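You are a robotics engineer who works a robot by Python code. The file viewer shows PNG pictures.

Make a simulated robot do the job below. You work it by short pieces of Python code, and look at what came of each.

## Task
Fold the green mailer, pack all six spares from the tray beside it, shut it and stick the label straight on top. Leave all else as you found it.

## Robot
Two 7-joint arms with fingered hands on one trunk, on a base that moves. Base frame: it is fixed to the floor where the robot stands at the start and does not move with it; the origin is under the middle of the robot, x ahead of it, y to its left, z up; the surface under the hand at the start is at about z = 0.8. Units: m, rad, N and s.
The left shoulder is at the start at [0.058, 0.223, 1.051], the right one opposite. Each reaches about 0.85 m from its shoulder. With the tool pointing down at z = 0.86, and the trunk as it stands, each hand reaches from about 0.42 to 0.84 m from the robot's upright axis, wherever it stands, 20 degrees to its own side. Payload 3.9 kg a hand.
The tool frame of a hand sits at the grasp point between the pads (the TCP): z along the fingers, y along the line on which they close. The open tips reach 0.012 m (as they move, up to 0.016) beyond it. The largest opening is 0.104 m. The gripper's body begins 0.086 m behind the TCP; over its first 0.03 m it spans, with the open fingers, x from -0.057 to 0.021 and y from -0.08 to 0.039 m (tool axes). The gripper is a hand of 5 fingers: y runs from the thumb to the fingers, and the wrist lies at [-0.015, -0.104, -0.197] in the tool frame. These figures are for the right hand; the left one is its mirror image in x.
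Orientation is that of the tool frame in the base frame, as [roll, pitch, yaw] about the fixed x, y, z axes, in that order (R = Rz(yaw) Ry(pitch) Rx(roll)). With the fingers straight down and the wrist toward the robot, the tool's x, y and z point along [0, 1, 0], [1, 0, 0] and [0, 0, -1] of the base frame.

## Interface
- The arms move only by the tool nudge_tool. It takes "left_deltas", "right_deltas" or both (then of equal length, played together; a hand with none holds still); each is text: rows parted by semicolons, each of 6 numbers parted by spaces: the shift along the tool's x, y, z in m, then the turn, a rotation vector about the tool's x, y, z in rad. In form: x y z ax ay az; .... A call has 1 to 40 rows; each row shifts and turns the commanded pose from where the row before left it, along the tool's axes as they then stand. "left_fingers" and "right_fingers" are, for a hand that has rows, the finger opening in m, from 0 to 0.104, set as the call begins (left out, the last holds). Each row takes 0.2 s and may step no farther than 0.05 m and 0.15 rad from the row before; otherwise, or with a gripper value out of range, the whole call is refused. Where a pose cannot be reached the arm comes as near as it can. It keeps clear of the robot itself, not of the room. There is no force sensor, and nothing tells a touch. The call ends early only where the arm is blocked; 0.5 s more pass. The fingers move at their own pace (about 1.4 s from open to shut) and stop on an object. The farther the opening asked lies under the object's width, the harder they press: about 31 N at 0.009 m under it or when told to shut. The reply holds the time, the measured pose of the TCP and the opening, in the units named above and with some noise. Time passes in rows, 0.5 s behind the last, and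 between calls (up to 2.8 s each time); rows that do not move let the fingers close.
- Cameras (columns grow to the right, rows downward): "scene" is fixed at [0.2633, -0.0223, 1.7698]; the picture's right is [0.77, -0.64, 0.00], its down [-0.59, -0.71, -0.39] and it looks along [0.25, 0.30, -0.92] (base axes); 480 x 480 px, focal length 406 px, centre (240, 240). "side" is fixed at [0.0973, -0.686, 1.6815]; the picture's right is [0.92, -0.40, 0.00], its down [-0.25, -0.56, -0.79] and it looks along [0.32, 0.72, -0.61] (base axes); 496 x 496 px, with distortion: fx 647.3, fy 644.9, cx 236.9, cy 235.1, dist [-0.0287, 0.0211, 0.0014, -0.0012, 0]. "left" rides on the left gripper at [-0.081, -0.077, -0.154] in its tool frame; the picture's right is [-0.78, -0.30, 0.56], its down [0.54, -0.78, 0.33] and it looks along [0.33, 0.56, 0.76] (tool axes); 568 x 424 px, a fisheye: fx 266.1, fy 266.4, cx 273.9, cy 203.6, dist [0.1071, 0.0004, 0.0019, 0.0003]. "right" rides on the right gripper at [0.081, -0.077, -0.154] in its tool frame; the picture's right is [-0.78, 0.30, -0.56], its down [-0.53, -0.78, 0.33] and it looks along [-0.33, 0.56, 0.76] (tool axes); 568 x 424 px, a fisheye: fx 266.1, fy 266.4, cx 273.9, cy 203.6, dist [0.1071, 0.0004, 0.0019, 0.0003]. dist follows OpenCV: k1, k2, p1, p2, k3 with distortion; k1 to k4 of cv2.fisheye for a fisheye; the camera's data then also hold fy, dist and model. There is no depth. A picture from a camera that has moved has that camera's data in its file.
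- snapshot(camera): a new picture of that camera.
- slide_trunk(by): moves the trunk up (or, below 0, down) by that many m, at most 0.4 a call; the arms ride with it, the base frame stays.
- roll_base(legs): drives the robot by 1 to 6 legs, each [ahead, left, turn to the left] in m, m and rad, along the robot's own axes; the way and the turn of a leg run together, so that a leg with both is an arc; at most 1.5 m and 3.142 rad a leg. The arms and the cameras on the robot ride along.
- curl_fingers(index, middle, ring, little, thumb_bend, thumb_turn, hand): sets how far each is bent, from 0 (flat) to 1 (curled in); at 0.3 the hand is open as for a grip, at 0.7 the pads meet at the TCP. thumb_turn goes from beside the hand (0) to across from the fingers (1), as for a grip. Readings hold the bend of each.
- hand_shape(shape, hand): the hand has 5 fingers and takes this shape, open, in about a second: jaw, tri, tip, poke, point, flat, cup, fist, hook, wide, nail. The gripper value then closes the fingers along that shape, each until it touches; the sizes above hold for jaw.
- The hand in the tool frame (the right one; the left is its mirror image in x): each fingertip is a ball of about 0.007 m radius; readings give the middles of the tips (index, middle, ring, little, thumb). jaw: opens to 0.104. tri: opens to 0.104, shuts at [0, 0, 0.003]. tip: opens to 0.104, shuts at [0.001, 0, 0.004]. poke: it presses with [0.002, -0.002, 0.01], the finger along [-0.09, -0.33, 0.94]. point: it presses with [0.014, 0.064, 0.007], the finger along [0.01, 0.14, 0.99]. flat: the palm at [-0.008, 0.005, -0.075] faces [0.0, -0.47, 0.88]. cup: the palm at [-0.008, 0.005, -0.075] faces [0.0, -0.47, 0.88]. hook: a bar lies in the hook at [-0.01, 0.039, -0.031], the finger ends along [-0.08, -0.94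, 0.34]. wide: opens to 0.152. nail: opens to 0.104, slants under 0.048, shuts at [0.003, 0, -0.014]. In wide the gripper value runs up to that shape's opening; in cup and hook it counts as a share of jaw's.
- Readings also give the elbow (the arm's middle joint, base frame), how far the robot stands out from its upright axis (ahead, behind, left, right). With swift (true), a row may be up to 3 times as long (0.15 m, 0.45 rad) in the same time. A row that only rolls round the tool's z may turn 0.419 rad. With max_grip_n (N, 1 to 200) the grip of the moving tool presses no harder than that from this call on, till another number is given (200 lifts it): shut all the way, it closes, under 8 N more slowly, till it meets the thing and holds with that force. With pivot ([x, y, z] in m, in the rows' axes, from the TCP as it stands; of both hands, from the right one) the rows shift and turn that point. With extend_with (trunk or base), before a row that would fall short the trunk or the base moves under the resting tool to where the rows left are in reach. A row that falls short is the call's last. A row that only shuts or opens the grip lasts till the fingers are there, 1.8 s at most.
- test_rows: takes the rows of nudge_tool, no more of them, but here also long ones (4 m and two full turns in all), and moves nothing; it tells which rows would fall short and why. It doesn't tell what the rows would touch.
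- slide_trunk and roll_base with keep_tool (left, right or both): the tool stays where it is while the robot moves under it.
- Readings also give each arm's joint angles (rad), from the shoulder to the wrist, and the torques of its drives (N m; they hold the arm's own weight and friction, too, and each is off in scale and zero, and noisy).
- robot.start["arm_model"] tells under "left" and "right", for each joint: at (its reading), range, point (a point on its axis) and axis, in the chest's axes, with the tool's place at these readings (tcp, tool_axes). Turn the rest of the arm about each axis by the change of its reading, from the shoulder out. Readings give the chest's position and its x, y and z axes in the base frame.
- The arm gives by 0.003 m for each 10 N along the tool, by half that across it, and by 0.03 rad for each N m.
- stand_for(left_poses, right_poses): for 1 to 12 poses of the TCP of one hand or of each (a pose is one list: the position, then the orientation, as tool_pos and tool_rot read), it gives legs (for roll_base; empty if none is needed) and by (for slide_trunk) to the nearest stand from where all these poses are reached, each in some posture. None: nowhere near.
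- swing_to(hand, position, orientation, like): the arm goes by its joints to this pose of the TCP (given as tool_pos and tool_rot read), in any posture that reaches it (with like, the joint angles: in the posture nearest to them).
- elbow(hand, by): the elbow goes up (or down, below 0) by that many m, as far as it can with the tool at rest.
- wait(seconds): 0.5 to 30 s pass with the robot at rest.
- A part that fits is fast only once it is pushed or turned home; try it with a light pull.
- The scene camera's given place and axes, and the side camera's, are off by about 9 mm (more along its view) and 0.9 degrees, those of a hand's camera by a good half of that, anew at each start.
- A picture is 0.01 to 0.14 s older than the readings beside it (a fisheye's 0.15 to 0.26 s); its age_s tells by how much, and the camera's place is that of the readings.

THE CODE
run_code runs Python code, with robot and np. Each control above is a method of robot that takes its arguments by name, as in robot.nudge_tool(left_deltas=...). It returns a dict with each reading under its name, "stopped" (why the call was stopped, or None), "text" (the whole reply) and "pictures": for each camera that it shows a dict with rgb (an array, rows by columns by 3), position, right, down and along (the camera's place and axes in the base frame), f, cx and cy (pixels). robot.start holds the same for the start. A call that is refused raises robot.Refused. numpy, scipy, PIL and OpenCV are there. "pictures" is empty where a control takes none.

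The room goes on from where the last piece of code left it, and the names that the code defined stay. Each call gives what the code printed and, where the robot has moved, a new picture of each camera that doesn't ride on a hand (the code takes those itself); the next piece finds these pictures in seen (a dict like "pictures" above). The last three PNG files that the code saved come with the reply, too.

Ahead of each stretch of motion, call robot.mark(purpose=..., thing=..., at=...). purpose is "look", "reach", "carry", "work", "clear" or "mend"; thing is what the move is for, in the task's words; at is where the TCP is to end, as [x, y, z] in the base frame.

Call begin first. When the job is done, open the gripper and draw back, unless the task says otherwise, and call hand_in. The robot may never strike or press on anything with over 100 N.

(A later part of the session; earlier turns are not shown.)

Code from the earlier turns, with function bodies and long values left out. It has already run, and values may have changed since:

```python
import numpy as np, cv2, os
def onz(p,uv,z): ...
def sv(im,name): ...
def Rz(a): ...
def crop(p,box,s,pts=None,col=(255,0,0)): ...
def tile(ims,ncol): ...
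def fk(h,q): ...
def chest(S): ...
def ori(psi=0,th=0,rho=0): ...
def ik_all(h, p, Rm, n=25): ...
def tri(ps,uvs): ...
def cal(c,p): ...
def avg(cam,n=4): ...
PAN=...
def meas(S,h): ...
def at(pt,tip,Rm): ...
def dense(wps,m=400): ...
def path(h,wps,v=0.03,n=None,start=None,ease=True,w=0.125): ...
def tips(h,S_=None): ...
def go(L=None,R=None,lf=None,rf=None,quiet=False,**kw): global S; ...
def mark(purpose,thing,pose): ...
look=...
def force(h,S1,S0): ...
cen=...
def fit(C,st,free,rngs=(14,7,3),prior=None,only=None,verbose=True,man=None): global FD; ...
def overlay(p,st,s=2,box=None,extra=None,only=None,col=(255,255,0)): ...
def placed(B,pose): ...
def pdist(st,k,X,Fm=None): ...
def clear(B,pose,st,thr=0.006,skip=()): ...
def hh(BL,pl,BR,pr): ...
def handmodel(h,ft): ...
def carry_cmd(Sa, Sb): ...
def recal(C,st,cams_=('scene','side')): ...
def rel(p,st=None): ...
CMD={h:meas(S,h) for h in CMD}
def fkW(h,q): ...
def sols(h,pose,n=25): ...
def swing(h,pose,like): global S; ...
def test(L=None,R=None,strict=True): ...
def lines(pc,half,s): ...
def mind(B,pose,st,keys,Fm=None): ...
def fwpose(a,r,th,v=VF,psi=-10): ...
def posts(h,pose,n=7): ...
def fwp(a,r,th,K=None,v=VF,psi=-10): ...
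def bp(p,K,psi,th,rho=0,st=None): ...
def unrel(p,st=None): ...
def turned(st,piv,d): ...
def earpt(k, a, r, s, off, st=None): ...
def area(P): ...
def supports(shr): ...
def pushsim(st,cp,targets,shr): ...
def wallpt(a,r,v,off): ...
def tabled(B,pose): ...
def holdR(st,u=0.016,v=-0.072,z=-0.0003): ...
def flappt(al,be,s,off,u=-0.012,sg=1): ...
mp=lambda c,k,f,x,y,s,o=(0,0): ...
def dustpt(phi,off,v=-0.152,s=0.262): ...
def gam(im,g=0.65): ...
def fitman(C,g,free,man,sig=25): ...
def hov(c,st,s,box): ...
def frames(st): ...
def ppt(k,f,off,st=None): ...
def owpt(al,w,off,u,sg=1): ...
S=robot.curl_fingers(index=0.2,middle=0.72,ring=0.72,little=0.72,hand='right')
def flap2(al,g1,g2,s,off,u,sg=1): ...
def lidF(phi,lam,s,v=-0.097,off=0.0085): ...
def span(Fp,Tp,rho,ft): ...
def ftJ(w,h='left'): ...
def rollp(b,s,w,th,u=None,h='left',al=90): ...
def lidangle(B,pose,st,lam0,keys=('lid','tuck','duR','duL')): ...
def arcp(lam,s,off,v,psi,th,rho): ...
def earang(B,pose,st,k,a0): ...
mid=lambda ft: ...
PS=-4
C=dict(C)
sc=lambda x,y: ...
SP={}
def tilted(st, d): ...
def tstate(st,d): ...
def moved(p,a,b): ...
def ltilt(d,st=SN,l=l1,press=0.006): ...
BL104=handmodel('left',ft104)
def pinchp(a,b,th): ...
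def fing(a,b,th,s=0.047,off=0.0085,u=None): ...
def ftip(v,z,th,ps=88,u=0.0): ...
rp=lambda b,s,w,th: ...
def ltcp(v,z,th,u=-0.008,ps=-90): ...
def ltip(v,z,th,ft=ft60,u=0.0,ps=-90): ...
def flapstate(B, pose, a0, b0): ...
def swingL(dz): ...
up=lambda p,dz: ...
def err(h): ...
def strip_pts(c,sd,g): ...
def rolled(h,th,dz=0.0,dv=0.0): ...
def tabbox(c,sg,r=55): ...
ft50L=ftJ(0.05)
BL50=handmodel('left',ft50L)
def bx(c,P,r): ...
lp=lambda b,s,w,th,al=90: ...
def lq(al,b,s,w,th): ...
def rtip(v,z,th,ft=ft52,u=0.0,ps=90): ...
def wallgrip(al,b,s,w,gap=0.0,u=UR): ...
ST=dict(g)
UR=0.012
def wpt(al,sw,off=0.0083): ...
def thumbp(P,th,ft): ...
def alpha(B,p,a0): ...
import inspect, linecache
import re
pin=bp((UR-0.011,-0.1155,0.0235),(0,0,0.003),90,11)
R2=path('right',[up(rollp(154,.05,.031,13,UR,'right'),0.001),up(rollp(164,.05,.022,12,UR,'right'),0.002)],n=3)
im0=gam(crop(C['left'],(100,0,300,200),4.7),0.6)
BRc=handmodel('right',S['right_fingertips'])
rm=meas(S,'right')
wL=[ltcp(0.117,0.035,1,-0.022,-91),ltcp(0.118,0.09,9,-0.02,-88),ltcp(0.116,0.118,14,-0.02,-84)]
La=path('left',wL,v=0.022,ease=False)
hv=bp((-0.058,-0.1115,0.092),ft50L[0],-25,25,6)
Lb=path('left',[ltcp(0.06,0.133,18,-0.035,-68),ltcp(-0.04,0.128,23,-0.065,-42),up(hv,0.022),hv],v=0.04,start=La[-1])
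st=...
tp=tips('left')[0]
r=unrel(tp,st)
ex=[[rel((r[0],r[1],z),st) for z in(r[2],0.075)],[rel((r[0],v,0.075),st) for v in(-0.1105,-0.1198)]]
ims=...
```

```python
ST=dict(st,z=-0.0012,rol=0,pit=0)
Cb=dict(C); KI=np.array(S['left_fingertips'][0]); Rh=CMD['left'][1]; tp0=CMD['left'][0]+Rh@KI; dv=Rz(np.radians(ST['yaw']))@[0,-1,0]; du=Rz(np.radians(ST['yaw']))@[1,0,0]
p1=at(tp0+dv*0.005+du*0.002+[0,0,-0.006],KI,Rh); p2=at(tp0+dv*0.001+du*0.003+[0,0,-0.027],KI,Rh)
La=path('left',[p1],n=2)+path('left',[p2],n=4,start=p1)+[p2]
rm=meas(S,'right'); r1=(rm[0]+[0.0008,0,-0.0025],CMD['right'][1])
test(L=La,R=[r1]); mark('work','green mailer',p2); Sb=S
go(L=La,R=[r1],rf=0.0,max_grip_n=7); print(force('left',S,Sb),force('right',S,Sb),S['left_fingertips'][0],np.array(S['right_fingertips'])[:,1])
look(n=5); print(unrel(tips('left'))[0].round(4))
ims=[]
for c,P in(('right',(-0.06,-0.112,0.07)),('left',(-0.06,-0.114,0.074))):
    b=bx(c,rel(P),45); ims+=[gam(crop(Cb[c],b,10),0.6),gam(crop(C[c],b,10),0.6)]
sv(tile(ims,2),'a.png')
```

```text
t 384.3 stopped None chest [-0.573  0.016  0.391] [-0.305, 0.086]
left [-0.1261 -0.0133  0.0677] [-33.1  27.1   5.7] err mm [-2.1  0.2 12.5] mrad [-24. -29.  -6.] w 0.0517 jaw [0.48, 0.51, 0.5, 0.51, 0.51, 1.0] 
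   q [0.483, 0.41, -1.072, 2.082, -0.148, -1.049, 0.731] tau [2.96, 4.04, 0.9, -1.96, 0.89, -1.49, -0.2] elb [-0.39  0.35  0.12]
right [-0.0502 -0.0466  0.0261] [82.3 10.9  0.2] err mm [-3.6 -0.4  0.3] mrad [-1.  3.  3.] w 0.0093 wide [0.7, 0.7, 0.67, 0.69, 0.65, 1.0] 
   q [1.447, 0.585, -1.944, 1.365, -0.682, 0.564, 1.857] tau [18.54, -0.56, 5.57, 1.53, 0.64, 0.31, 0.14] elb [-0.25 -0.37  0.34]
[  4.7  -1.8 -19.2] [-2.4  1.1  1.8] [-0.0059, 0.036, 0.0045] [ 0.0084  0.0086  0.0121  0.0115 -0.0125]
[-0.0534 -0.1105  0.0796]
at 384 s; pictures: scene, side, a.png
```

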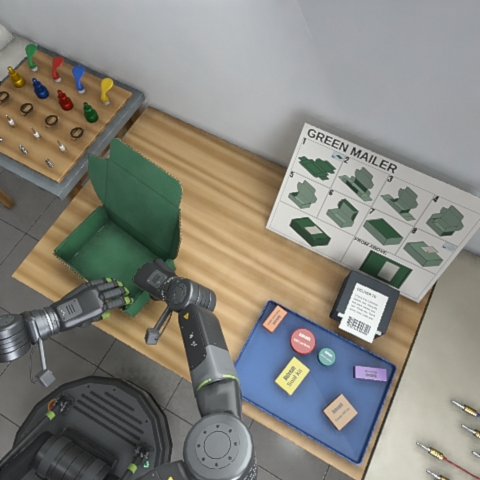

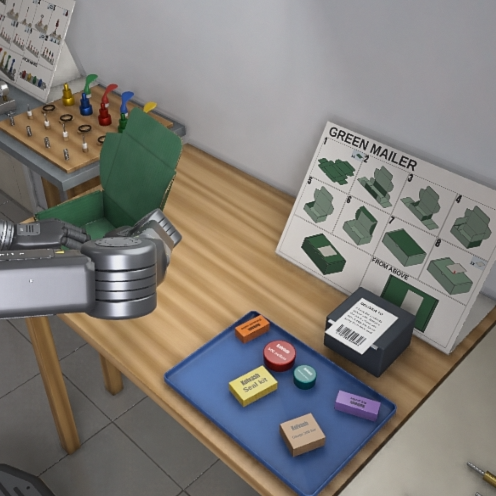

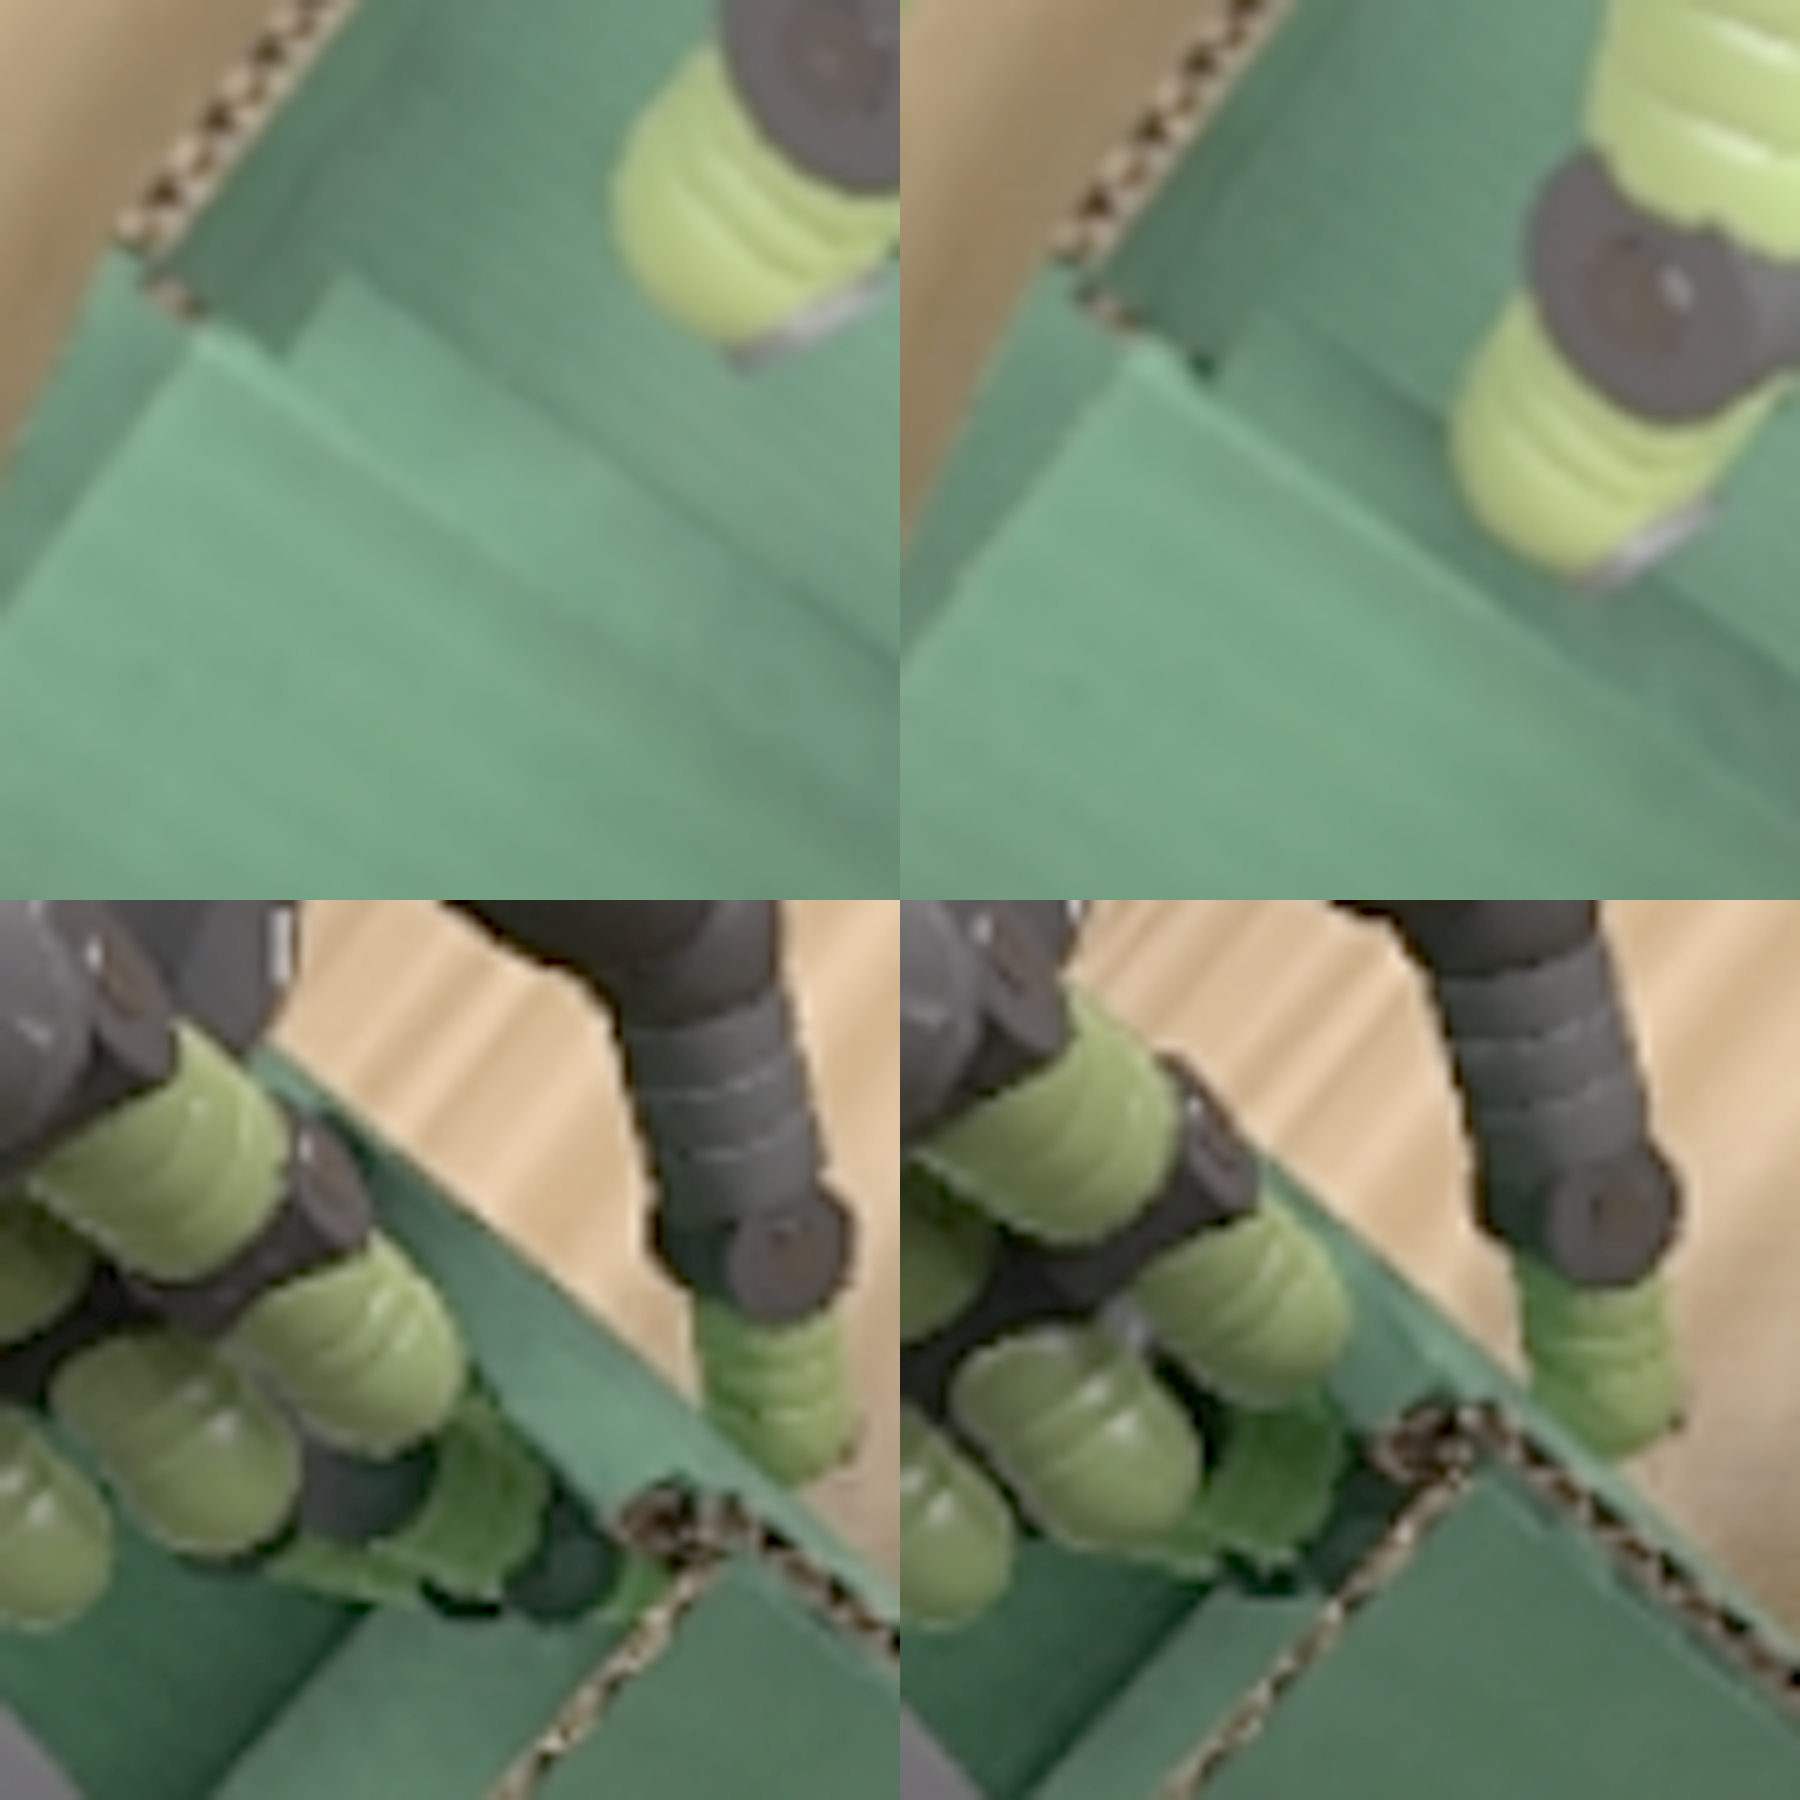

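```python
c0=CMD['left']; p3=(c0[0]-dv*0.0015+[0,0,-0.002],c0[1])
rm=meas(S,'right'); r1=(rm[0]+rm[1]@[0,0.002,0]+[0.001,0,-0.0005],CMD['right'][1])
mark('work','green mailer',p3); go(L=[p3],quiet=True,max_grip_n=200); print(force('left',S,Sb),unrel(tips('left'))[0].round(4))
go(R=[CMD['right']]*3+[r1],rf=0.036,max_grip_n=200,quiet=True); print(S['right_gripper_width'],np.array(S['right_fingertips'])[:,1])
print(unrel(tips('right')).round(4), force('left',S,Sb))
Cb=dict(C); look(('left','right'),n=4)
ims=[]
for c,P in(('right',(-0.04,-0.112,0.05)),('left',(-0.04,-0.114,0.05))):
    b=bx(c,rel(P),75); ims+=[gam(crop(Cb[c],b,6),0.6),gam(crop(C[c],b,6),0.6)]
sv(tile(ims,2),'a.png')
```

```text
[  4.    0.  -21.9] [-0.0538 -0.11    0.0794]
0.0368 [ 0.0241  0.0249  0.0253  0.0269 -0.0262]
[[-0.0096 -0.0864  0.027 ]
 [ 0.0078 -0.0853  0.0272]
 [ 0.0239 -0.0852  0.0303]
 [ 0.0385 -0.0859  0.0433]
 [-0.0032 -0.1359  0.0185]] [ -0.7   3.3 -22.6]
at 388 s; pictures: scene, side, a.png
```

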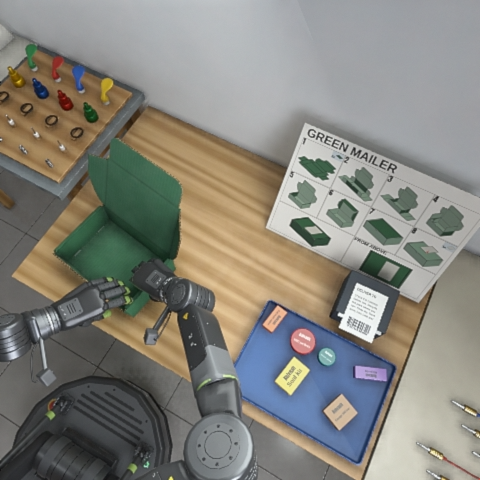

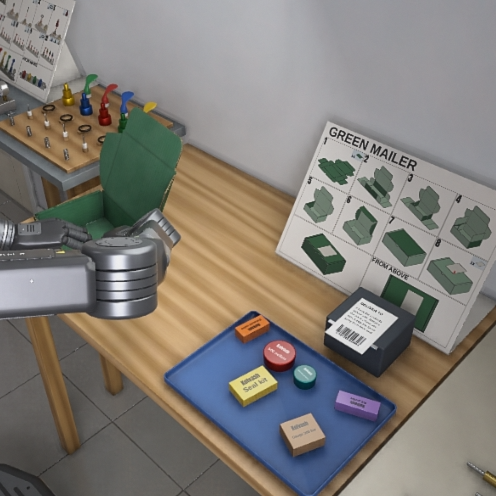

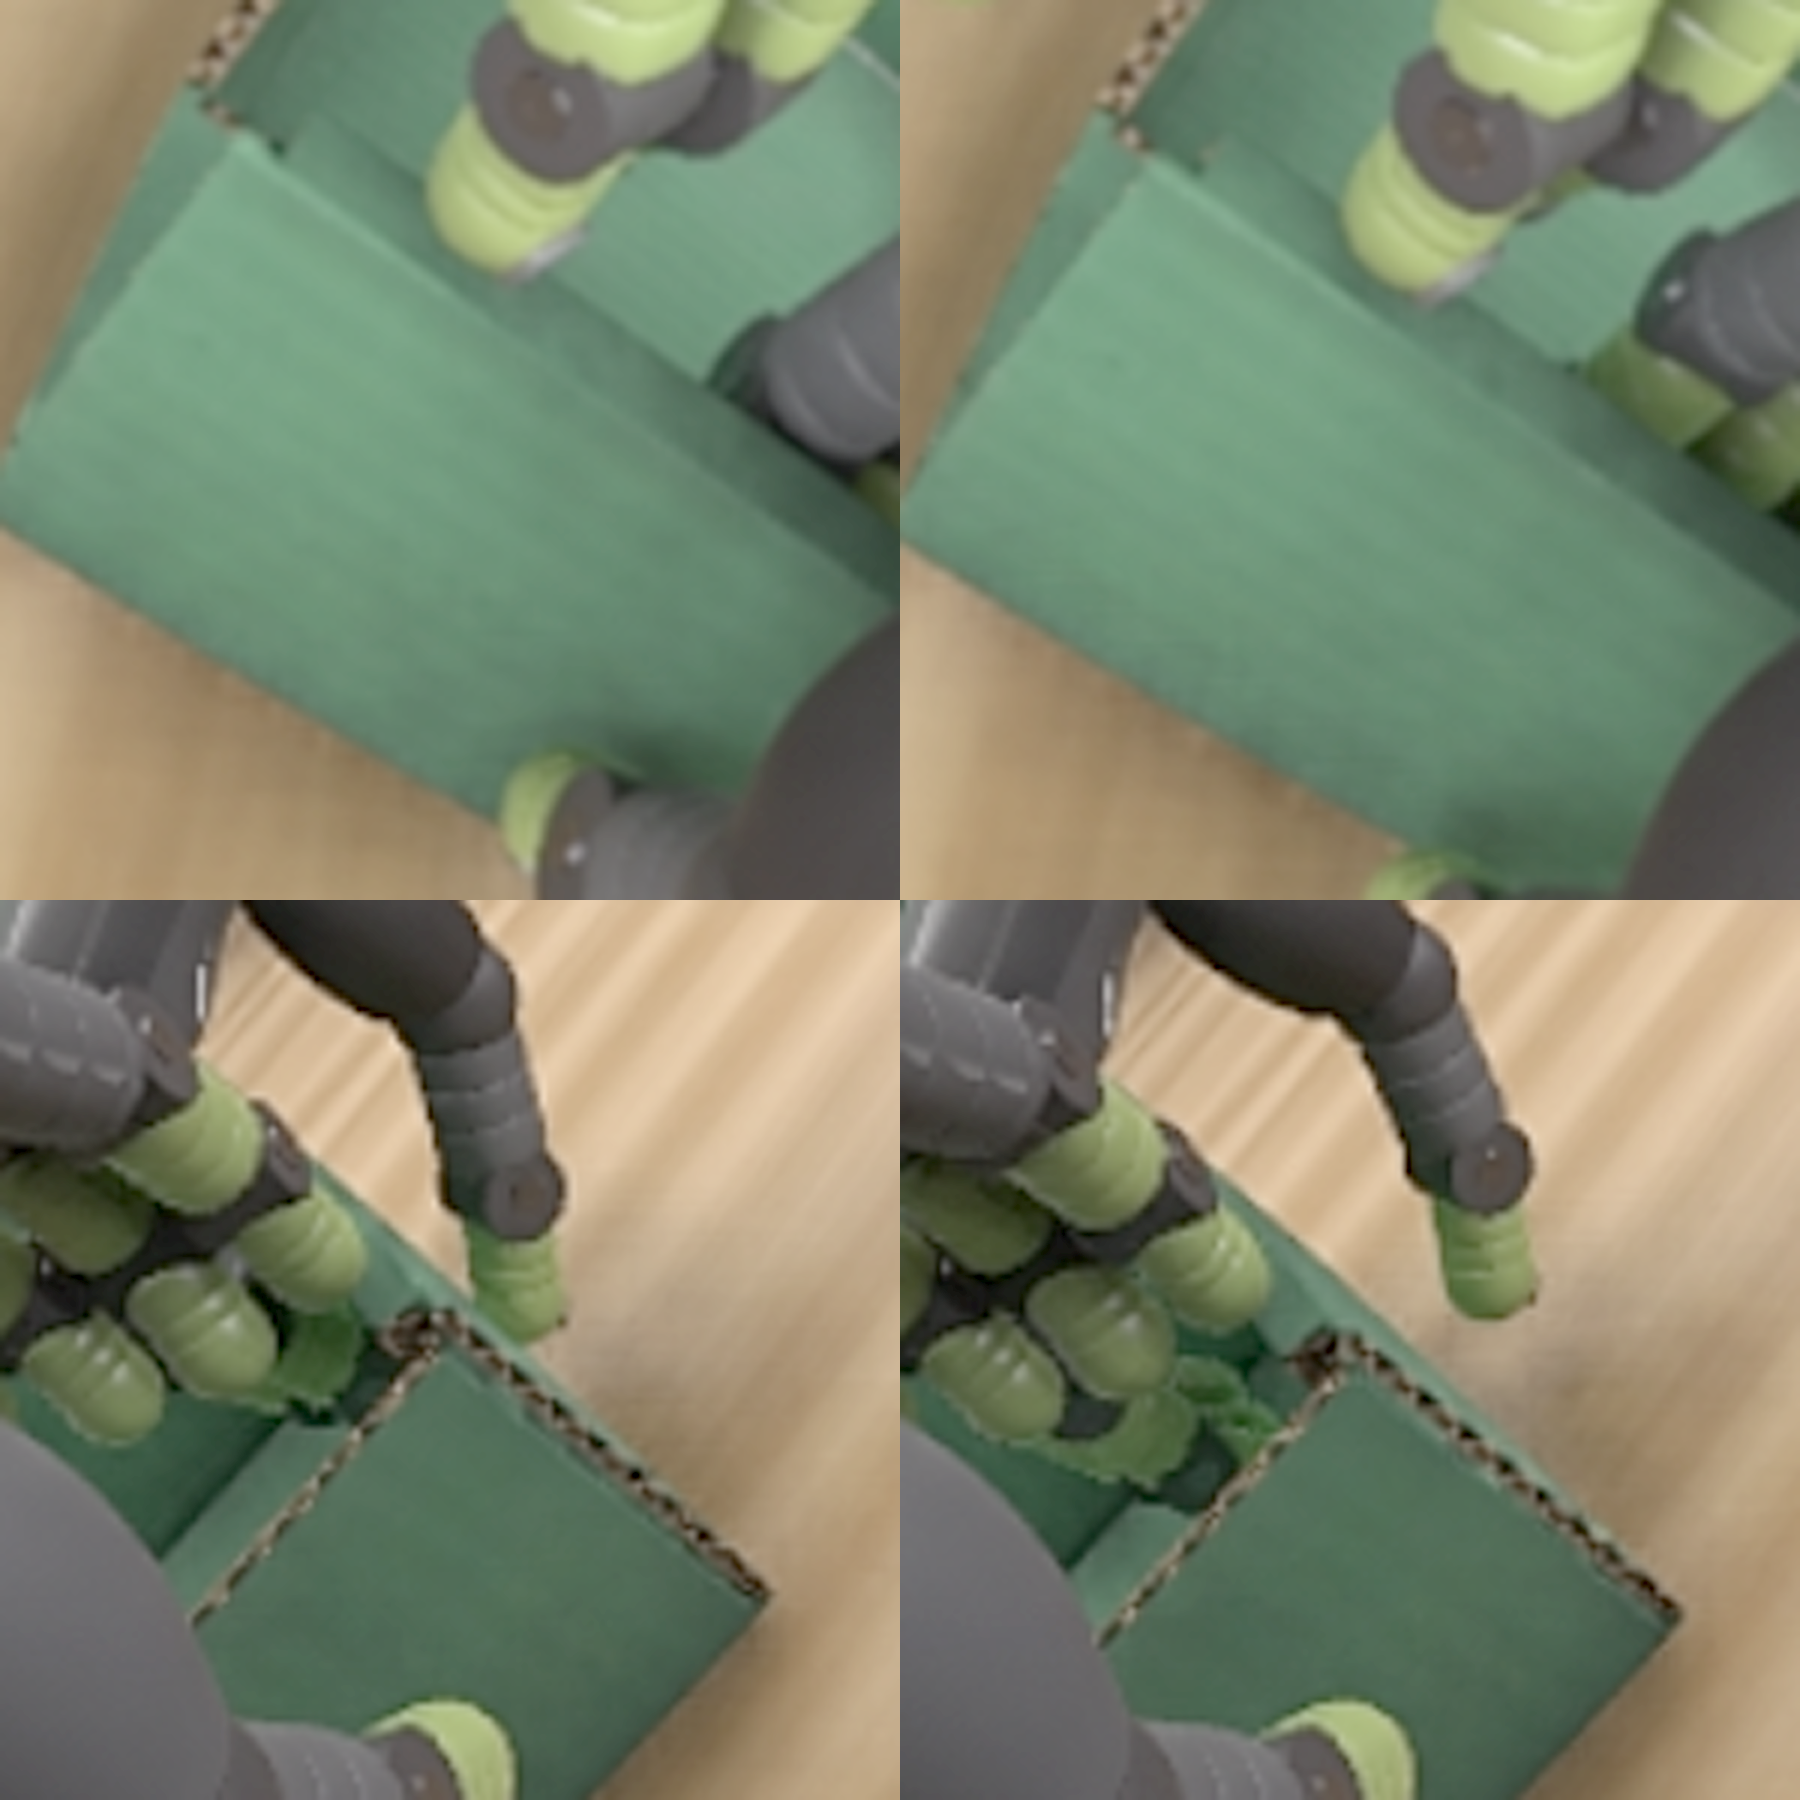

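```python
p4=(p3[0]+dv*0.002+[0,0,0.019],p3[1]); p5=up(p4,0.016)
ST.update(topR=90,inR=90)
wL=[ltcp(-0.03,0.13,23,-0.065,-42),ltcp(0.07,0.135,20,-0.045,-66),ltcp(0.15,0.135,18,-0.04,-80)]
La=path('left',[p4],n=4,start=p3)+[p5]+path('left',wL,v=0.04,start=p5)
BRc=handmodel('right',S['right_fingertips']); rm=meas(S,'right')
print(len(La),[clear(BL50,p,ST,0.006) for p in La[4:]],[hh(BL50,p,BRc,rm)[0] for p in La[:9]])
test(L=La); mark('clear','green mailer',La[-1]); go(L=La)
look(n=6); st=fit(C,dict(ST),['x','y','yaw','back','front','lid'],rngs=(12,8,5,3),prior={'back':3,'front':3,'x':0.005},only=('base','front','back','lid','tuck','duL','duR','outL','outR'))
print(unrel(tips('right'),st).round(4),np.array(S['right_fingertips'])[:,1])
sv(tile([gam(crop(C['left'],tabbox('left',-1),9),0.5),gam(crop(C['right'],(110,50,400,340),3.4),0.7)],2),'b.png')
sv(tile([hov('left',st,2,(100,0,568,424)),hov('right',st,2,(0,0,468,424))],2),'a.png')
```

```text
16 [[], [], [], [], [], [], [], [], [], [], [], []] [0.008, 0.008, 0.009, 0.009, 0.009, 0.01, 0.017, 0.031, 0.045]
t 392.2 stopped None chest [-0.569  0.016  0.389] [-0.305, 0.086]
left [-0.0482  0.2188  0.1364] [-88.7  18.2  -0.2] err mm [-0.8  0.1  1.4] mrad [-3.  3.  1.] w 0.049 jaw [0.51, 0.51, 0.5, 0.51, 0.51, 1.0] 
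   q [1.065, 0.822, -0.984, 1.314, 2.091, -1.302, -1.283] tau [13.87, 4.24, 6.78, 2.7, 0.88, 0.33, 0.05] elb [-0.33  0.47  0.28]
right [-0.0487 -0.0433  0.0248] [82.3 10.9  0.3] err mm [ 0.2  1.3 -1.2] mrad [-2.  5.  4.] w 0.0368 wide [0.57, 0.56, 0.56, 0.56, 0.55, 1.0] 
   q [1.449, 0.585, -1.948, 1.377, -0.684, 0.555, 1.864] tau [19.02, 0.25, 5.6, -0.08, 0.49, -0.09, 0.05] elb [-0.25 -0.37  0.34]
fit {'left': 81, 'right': 76, 'scene': 137, 'side': 65} med 0.32 x=-34.7(0.5) y=71.3(0.7) yaw=-11.3(0.1) back=81.4(0.5) front=87.8(0.3) lid=-18.1(0.6)
[[ 0.0011 -0.0911  0.0253]
 [ 0.0184 -0.0892  0.0255]
 [ 0.0345 -0.0884  0.0286]
 [ 0.0491 -0.0884  0.0416]
 [ 0.0097 -0.1403  0.017 ]] [ 0.0241  0.0249  0.0253  0.0269 -0.0262]
at 392 s; pictures: scene, side, b.png, a.png
```

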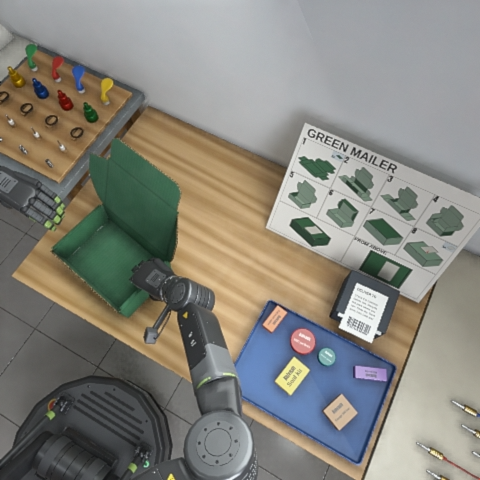

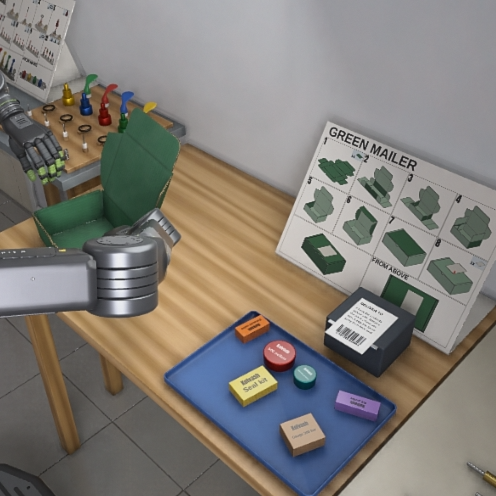

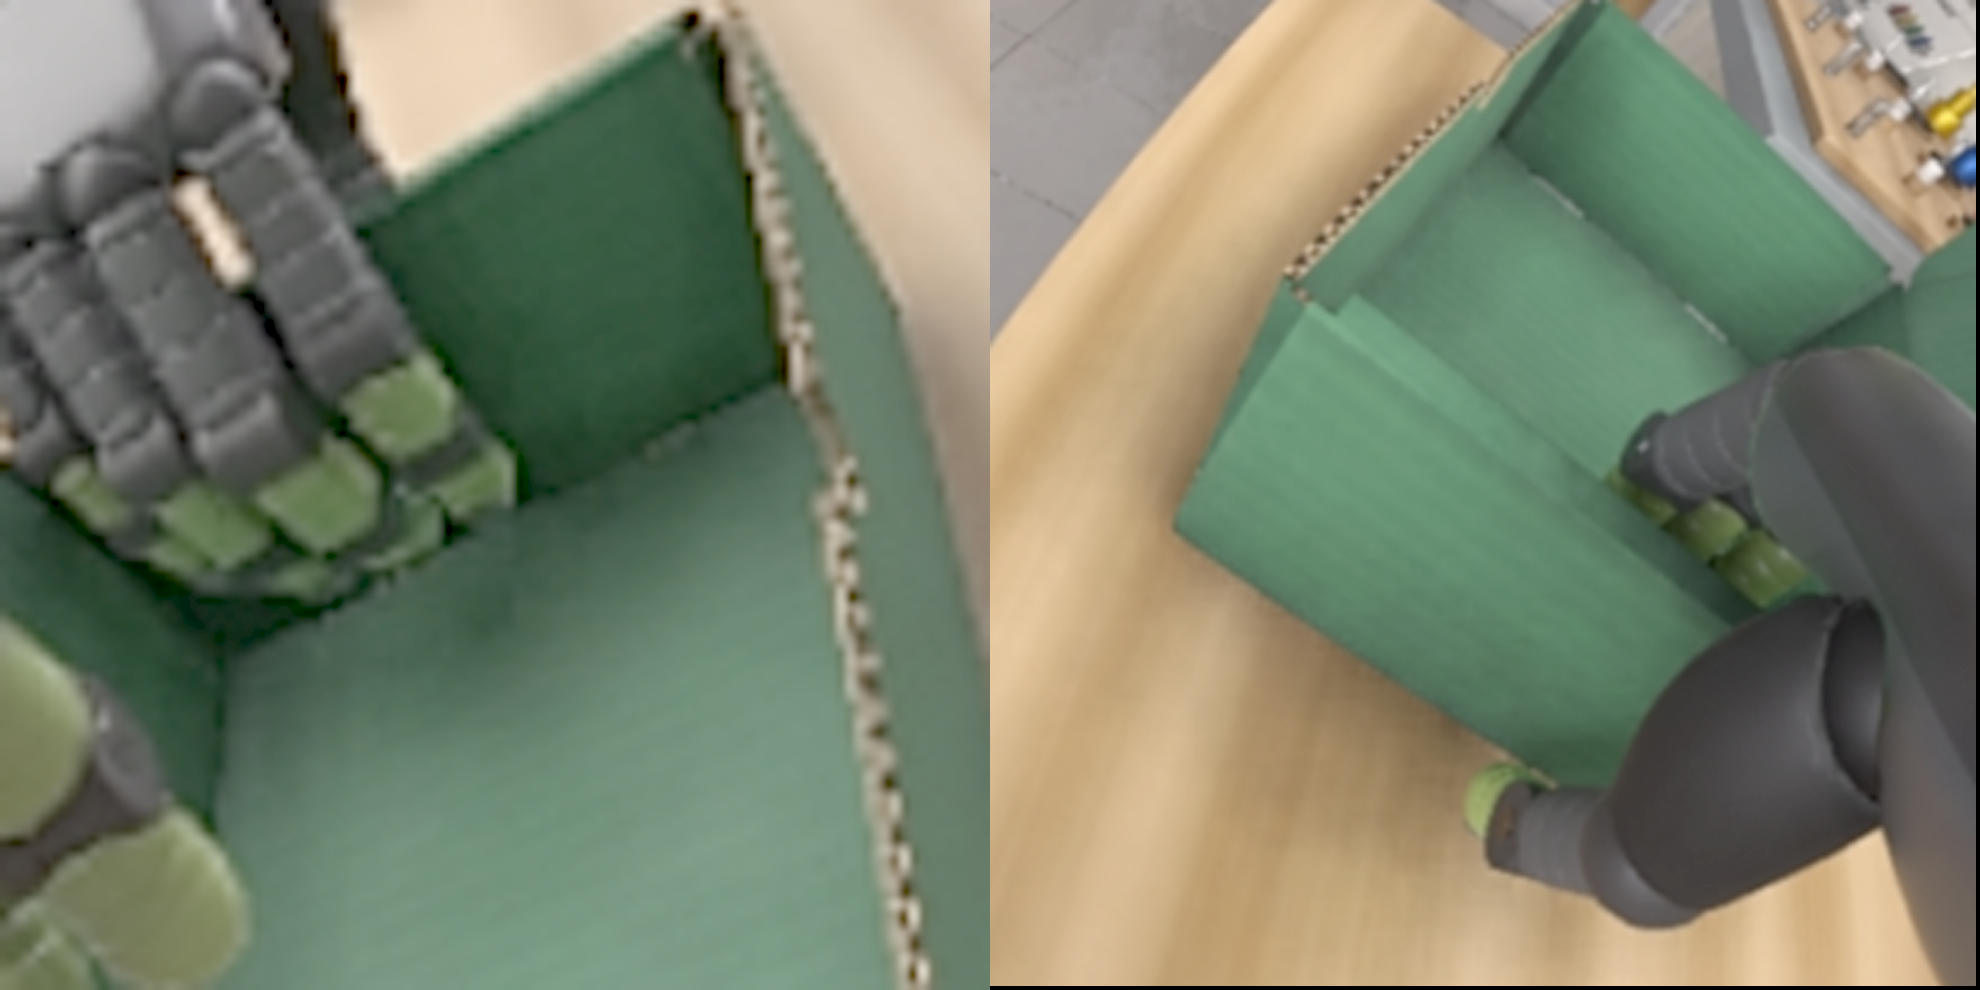

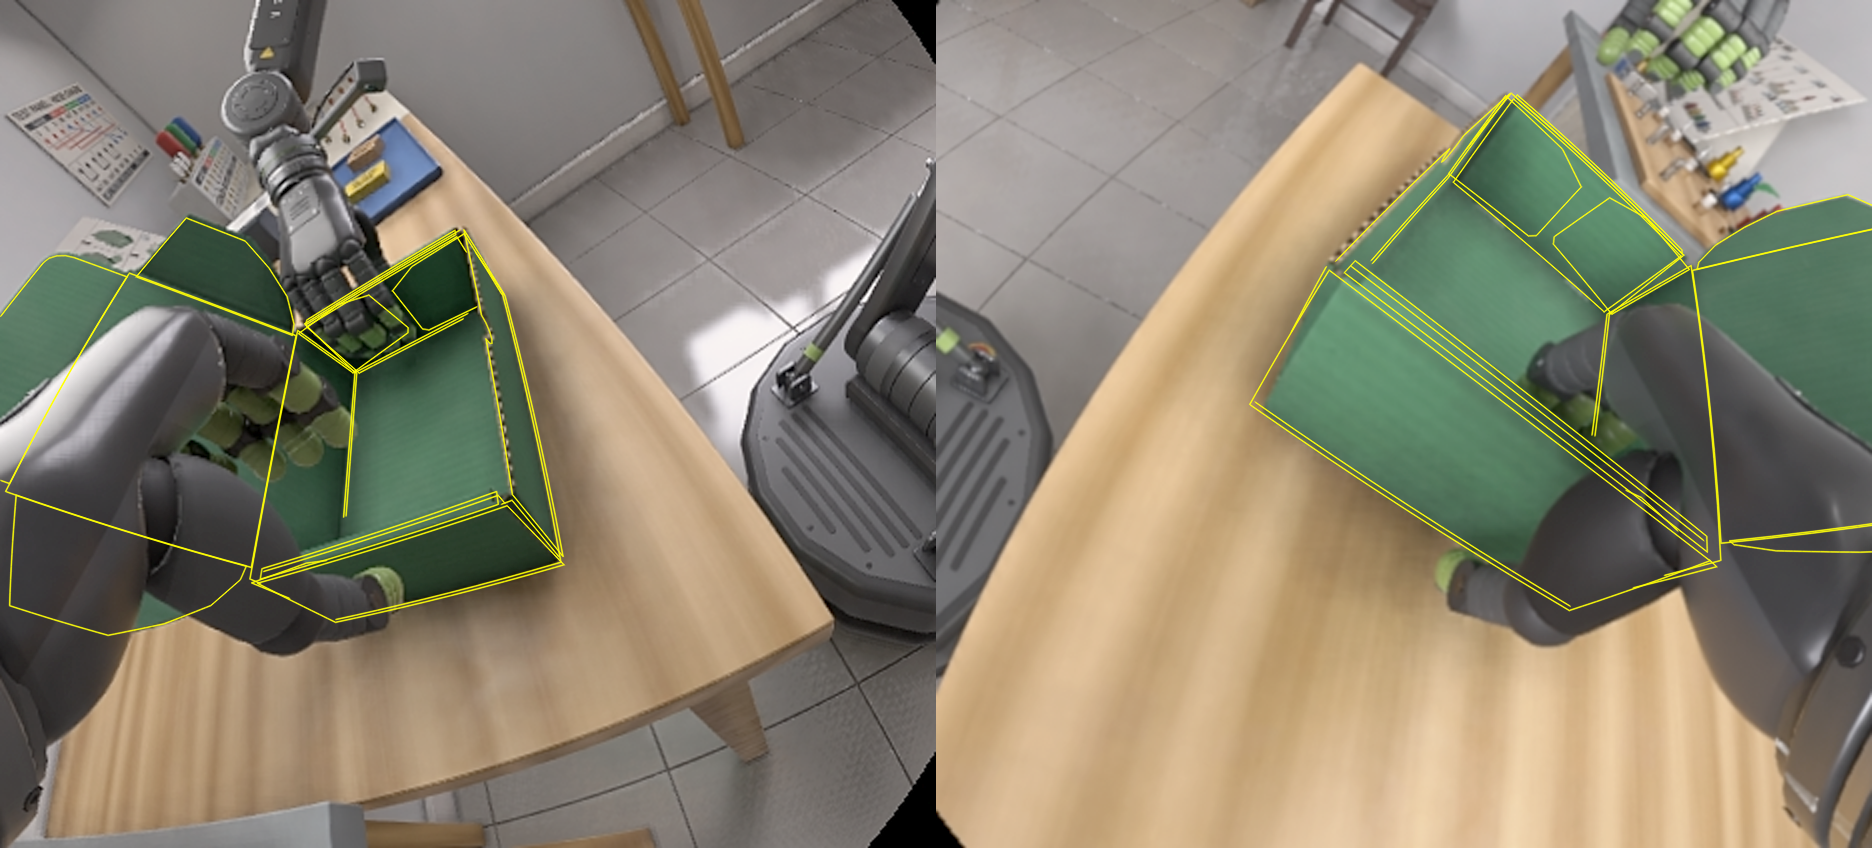

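```python
ST=dict(st,x=st['x']+0.0015,y=st['y']+0.001,front=86,back=83.5)
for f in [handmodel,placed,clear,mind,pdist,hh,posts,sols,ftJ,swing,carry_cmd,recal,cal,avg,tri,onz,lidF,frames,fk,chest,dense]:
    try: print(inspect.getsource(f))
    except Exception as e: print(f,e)
print(SP); print({k:np.round(v,4).tolist() if isinstance(v,np.ndarray) else v for k,v in PAN.items()})
print(robot.start['arm_model']['right'])
```

```text
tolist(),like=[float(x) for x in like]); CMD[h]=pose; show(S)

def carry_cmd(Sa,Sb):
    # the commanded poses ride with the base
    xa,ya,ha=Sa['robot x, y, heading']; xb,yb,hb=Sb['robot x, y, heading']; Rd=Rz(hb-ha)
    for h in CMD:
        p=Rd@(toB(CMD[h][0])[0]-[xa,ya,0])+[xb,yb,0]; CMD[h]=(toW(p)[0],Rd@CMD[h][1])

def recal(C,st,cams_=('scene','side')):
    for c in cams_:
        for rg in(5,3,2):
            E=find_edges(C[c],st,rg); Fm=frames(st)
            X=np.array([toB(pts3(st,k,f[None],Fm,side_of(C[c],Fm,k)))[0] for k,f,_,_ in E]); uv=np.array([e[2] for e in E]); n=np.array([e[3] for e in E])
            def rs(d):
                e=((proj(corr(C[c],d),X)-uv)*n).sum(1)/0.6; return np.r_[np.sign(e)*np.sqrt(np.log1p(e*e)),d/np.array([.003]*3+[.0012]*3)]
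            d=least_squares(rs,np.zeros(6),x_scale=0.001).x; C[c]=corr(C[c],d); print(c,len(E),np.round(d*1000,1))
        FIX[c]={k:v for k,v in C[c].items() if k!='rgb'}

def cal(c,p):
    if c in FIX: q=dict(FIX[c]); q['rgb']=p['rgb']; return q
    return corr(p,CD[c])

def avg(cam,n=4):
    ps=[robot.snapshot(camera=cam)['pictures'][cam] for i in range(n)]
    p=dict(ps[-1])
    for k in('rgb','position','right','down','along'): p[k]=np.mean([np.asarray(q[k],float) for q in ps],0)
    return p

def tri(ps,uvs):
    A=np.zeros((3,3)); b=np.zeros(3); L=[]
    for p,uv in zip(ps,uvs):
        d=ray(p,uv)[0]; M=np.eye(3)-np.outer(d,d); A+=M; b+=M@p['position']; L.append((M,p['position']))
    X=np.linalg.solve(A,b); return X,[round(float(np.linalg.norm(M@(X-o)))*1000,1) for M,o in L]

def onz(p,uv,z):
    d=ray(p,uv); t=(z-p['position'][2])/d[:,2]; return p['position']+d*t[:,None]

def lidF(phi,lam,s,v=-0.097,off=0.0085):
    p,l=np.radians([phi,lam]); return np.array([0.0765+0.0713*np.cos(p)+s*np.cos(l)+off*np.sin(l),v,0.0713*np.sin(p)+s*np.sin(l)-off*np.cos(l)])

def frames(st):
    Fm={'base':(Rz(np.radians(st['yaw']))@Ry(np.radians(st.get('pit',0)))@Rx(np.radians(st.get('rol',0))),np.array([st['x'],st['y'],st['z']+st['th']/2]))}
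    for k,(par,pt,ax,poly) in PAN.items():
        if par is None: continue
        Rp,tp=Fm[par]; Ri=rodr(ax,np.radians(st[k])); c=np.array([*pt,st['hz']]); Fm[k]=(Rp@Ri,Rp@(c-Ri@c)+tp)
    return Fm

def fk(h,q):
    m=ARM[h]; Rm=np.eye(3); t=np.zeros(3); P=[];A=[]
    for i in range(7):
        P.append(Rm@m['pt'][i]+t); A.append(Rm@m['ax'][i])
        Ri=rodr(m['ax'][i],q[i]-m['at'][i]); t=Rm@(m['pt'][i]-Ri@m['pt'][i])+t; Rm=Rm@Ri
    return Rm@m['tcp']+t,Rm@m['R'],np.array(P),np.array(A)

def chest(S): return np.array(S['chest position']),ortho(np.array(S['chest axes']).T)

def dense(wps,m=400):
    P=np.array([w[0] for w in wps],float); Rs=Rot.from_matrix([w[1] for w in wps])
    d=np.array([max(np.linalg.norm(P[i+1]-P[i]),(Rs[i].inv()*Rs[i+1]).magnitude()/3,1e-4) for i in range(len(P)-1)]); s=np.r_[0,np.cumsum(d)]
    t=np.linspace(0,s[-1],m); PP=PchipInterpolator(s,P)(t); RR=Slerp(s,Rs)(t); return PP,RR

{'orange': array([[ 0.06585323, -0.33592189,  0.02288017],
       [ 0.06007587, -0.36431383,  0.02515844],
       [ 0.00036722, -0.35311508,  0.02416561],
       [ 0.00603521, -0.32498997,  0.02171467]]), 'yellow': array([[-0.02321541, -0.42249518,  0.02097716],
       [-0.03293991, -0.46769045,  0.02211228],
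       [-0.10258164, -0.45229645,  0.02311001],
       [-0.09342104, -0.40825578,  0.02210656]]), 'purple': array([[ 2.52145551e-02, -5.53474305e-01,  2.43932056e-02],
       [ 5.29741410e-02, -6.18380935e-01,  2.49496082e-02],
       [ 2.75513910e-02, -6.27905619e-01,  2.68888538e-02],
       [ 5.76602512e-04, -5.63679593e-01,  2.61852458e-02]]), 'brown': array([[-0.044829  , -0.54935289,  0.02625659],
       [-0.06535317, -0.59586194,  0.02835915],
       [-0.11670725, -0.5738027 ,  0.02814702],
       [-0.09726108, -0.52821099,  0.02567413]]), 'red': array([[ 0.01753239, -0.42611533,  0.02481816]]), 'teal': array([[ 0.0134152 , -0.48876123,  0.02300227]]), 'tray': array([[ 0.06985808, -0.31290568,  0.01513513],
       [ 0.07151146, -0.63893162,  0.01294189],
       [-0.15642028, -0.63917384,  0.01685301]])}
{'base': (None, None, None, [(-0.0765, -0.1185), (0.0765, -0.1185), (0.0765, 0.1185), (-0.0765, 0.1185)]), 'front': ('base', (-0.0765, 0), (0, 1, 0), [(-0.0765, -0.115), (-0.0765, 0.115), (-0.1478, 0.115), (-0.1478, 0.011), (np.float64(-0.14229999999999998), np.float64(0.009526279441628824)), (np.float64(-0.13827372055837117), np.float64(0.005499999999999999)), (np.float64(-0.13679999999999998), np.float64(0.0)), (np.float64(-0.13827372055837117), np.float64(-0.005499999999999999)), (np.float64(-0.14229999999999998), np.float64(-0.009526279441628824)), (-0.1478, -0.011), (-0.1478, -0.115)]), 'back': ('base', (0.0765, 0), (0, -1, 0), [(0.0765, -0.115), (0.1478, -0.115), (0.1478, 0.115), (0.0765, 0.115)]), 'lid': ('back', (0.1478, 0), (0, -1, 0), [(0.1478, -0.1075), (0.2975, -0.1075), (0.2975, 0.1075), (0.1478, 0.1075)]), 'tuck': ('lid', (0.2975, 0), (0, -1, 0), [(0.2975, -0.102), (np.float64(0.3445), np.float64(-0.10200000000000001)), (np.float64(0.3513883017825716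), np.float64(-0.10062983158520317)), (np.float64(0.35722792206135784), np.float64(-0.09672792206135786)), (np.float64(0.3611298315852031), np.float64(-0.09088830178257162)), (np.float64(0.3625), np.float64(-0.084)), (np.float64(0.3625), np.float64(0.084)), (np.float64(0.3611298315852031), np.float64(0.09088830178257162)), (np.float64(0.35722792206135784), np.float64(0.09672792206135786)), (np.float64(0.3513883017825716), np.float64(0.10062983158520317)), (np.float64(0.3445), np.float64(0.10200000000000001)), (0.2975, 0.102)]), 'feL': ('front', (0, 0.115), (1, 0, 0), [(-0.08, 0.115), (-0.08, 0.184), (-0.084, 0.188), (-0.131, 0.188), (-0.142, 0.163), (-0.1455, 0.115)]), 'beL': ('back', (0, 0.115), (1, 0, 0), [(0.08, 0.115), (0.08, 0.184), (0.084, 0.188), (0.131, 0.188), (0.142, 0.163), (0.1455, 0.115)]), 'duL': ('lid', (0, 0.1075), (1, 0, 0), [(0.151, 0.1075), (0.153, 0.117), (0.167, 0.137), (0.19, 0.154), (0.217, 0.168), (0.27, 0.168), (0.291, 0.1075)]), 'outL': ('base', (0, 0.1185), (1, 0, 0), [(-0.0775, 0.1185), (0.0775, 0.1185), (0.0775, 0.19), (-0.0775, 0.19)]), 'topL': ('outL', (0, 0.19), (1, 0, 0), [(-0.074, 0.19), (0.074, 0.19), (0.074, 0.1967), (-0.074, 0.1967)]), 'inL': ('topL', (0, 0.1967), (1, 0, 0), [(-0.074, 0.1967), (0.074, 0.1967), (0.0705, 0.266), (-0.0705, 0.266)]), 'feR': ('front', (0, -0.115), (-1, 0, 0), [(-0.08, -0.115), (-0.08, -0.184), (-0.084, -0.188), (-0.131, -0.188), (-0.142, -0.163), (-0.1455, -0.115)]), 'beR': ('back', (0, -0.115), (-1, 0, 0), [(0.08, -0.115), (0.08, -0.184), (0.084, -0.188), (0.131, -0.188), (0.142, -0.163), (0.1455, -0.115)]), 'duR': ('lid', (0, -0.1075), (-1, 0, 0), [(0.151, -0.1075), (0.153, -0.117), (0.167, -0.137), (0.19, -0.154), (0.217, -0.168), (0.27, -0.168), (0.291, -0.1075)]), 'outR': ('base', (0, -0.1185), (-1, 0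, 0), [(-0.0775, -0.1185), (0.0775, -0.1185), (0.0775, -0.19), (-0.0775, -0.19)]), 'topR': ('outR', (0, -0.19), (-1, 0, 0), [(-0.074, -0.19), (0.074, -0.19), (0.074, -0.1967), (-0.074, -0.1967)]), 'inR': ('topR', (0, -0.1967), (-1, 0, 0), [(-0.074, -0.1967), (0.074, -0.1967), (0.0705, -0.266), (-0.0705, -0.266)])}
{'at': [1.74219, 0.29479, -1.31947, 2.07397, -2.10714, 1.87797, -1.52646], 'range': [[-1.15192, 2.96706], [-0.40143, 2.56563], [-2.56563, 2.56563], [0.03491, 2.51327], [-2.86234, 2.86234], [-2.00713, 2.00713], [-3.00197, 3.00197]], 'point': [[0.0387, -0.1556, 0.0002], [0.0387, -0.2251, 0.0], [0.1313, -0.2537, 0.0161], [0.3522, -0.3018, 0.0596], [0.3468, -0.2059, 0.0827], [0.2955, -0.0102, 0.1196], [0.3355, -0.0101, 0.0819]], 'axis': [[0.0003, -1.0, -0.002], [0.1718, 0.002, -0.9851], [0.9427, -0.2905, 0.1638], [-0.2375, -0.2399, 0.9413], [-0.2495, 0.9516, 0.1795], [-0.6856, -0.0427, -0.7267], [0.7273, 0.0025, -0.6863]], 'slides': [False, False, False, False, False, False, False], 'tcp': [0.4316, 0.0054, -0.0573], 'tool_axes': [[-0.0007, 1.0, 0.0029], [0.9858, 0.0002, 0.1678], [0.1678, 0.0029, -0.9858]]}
at 392 s; pictures: none, as the robot has not moved
```

```python
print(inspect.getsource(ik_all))
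cen={k:v.mean(0) for k,v in SP.items() if k!='tray'}
def marg(pose,h='right',n=25):
    o=sols(h,pose,n)
    if not len(o): return (-9,None)
    return max(o,key=lambda x:x[0])
pts=dict(cen,boxL=rel((0,0.05,0)),boxC=rel((0,0,0)),boxR=rel((0,-0.05,0)))
PS=list(range(-105,121,15)); print('psi     ',' '.join('%5d'%p for p in PS))
for k,c in pts.items():
    for th in(0,15):
        print('%-6s%2d'%(k,th),' '.join('%5.2f'%marg((np.r_[c[:2],0.018],ori(p,th)))[0] for p in PS))
```

```text
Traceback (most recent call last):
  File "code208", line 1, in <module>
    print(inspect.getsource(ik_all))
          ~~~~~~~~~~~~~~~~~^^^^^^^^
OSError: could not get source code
at 392 s; pictures: none, as the robot has not moved
```

```python
cen={k:v.mean(0) for k,v in SP.items() if k!='tray'}
o=sols('right',CMD['right'],25); print(len(o),o[:3])
def marg(pose,h='right',n=25):
    o=sols(h,pose,n)
    if not len(o): return (-9,None)
    return max(o,key=lambda x:x[0])
pts=dict(cen,boxL=rel((0,0.05,0)),boxC=rel((0,0,0)),boxR=rel((0,-0.05,0)))
PS=list(range(-105,121,15)); print('psi     ',' '.join('%5d'%p for p in PS))
for k,c in pts.items():
    for th in(0,15):
        print('%-6s%2d'%(k,th),' '.join('%5.2f'%marg((np.r_[c[:2],0.018],ori(p,th)))[0] for p in PS))
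```

```text
50 [(np.float64(0.06563000000000008), array([ 1.7335737 ,  0.39161609, -2.5       ,  1.37723665,  0.3134034 ,
        0.48331402,  1.1773356 ])), (np.float64(0.03415074670248375), array([ 1.7335737 ,  0.39161609, -2.5       ,  1.37723665, -2.82818925,
       -0.48331402, -1.96425706])), (np.float64(0.19063000000000008), array([ 1.67769638,  0.45166767, -2.375     ,  1.37723731,  0.0538626 ,
        0.46772642,  1.36003007]))]
psi       -105   -90   -75   -60   -45   -30   -15     0    15    30    45    60    75    90   105   120
orange 0  0.46  0.54  0.60  0.69  0.82  0.94  1.09  1.14  1.22  1.13  0.97  0.74  0.39 -9.00 -9.00 -9.00
orange15  0.36  0.43  0.47  0.57  0.70  0.92  0.94  0.99  1.10  1.22  0.99  0.66 -9.00 -9.00 -9.00 -9.00
yellow 0  0.46  0.54  0.61  0.73  0.83  0.82  0.85  0.92  1.02  1.14  1.02  1.00  0.81  0.61  0.31 -9.00
yellow15  0.34  0.41  0.48  0.62  0.72  0.70  0.74  0.82  0.96  1.13  1.14  0.87  0.51 -9.00 -9.00 -9.00
purple 0 -9.00 -9.00  0.58  0.73  0.78  0.75  0.64  0.37 -9.00 -9.00 -9.00 -9.00 -9.00 -9.00 -9.00 -9.00
purple15 -9.00  0.42  0.79  0.97  1.04  1.02  0.92  0.69 -9.00 -9.00 -9.00 -9.00 -9.00 -9.00 -9.00 -9.00
brown  0  0.58  0.69  0.81  0.95  1.05  1.08  1.14  1.23  1.08  0.89  0.64 -9.00 -9.00 -9.00 -9.00 -9.00
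brown 15  0.51  0.57  0.68  0.86  0.91  0.93  1.02  1.14  1.12  0.86  0.41 -9.00 -9.00 -9.00 -9.00 -9.00
red    0  0.53  0.58  0.69  0.79  0.93  1.07  1.16  1.23  1.14  0.98  0.77  0.44 -9.00 -9.00 -9.00 -9.00
red   15  0.42  0.46  0.57  0.68  0.84  0.98  1.00  1.09  1.23  1.04  0.74 -9.00 -9.00 -9.00 -9.00 -9.00
teal   0  0.57  0.67  0.75  0.87  1.02  1.17  1.17  1.08  0.94  0.72  0.34 -9.00 -9.00 -9.00 -9.00 -9.00
teal  15  0.50  0.56  0.64  0.79  0.98  1.09  1.13  1.23  1.05  0.77 -9.00 -9.00 -9.00 -9.00 -9.00 -9.00
boxL   0 -9.00 -9.00 -9.00 -0.14  0.05  0.18  0.28  0.37  0.45  0.50  0.53  0.53  0.49  0.42  0.27 -9.00
boxL  15 -9.00 -9.00 -9.00 -9.00 -0.06  0.12  0.27  0.40  0.51  0.60  0.65  0.66  0.62  0.52  0.31 -9.00
boxC   0 -9.00 -9.00  0.02  0.16  0.26  0.36  0.45  0.53  0.60  0.66  0.68  0.68  0.65  0.59  0.49  0.33
boxC  15 -9.00 -9.00 -9.00 -0.01  0.17  0.29  0.42  0.56  0.66  0.75  0.80  0.81  0.77  0.68  0.53 -9.00
boxR   0  0.03  0.16  0.24  0.32  0.40  0.49  0.58  0.68  0.75  0.81  0.83  0.83  0.80  0.74  0.65  0.54
boxR  15 -9.00 -9.00  0.06  0.17  0.26  0.36  0.50  0.67  0.78  0.79  0.85  0.95  0.91  0.82  0.69  0.47
at 392 s; pictures: none, as the robot has not moved
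```

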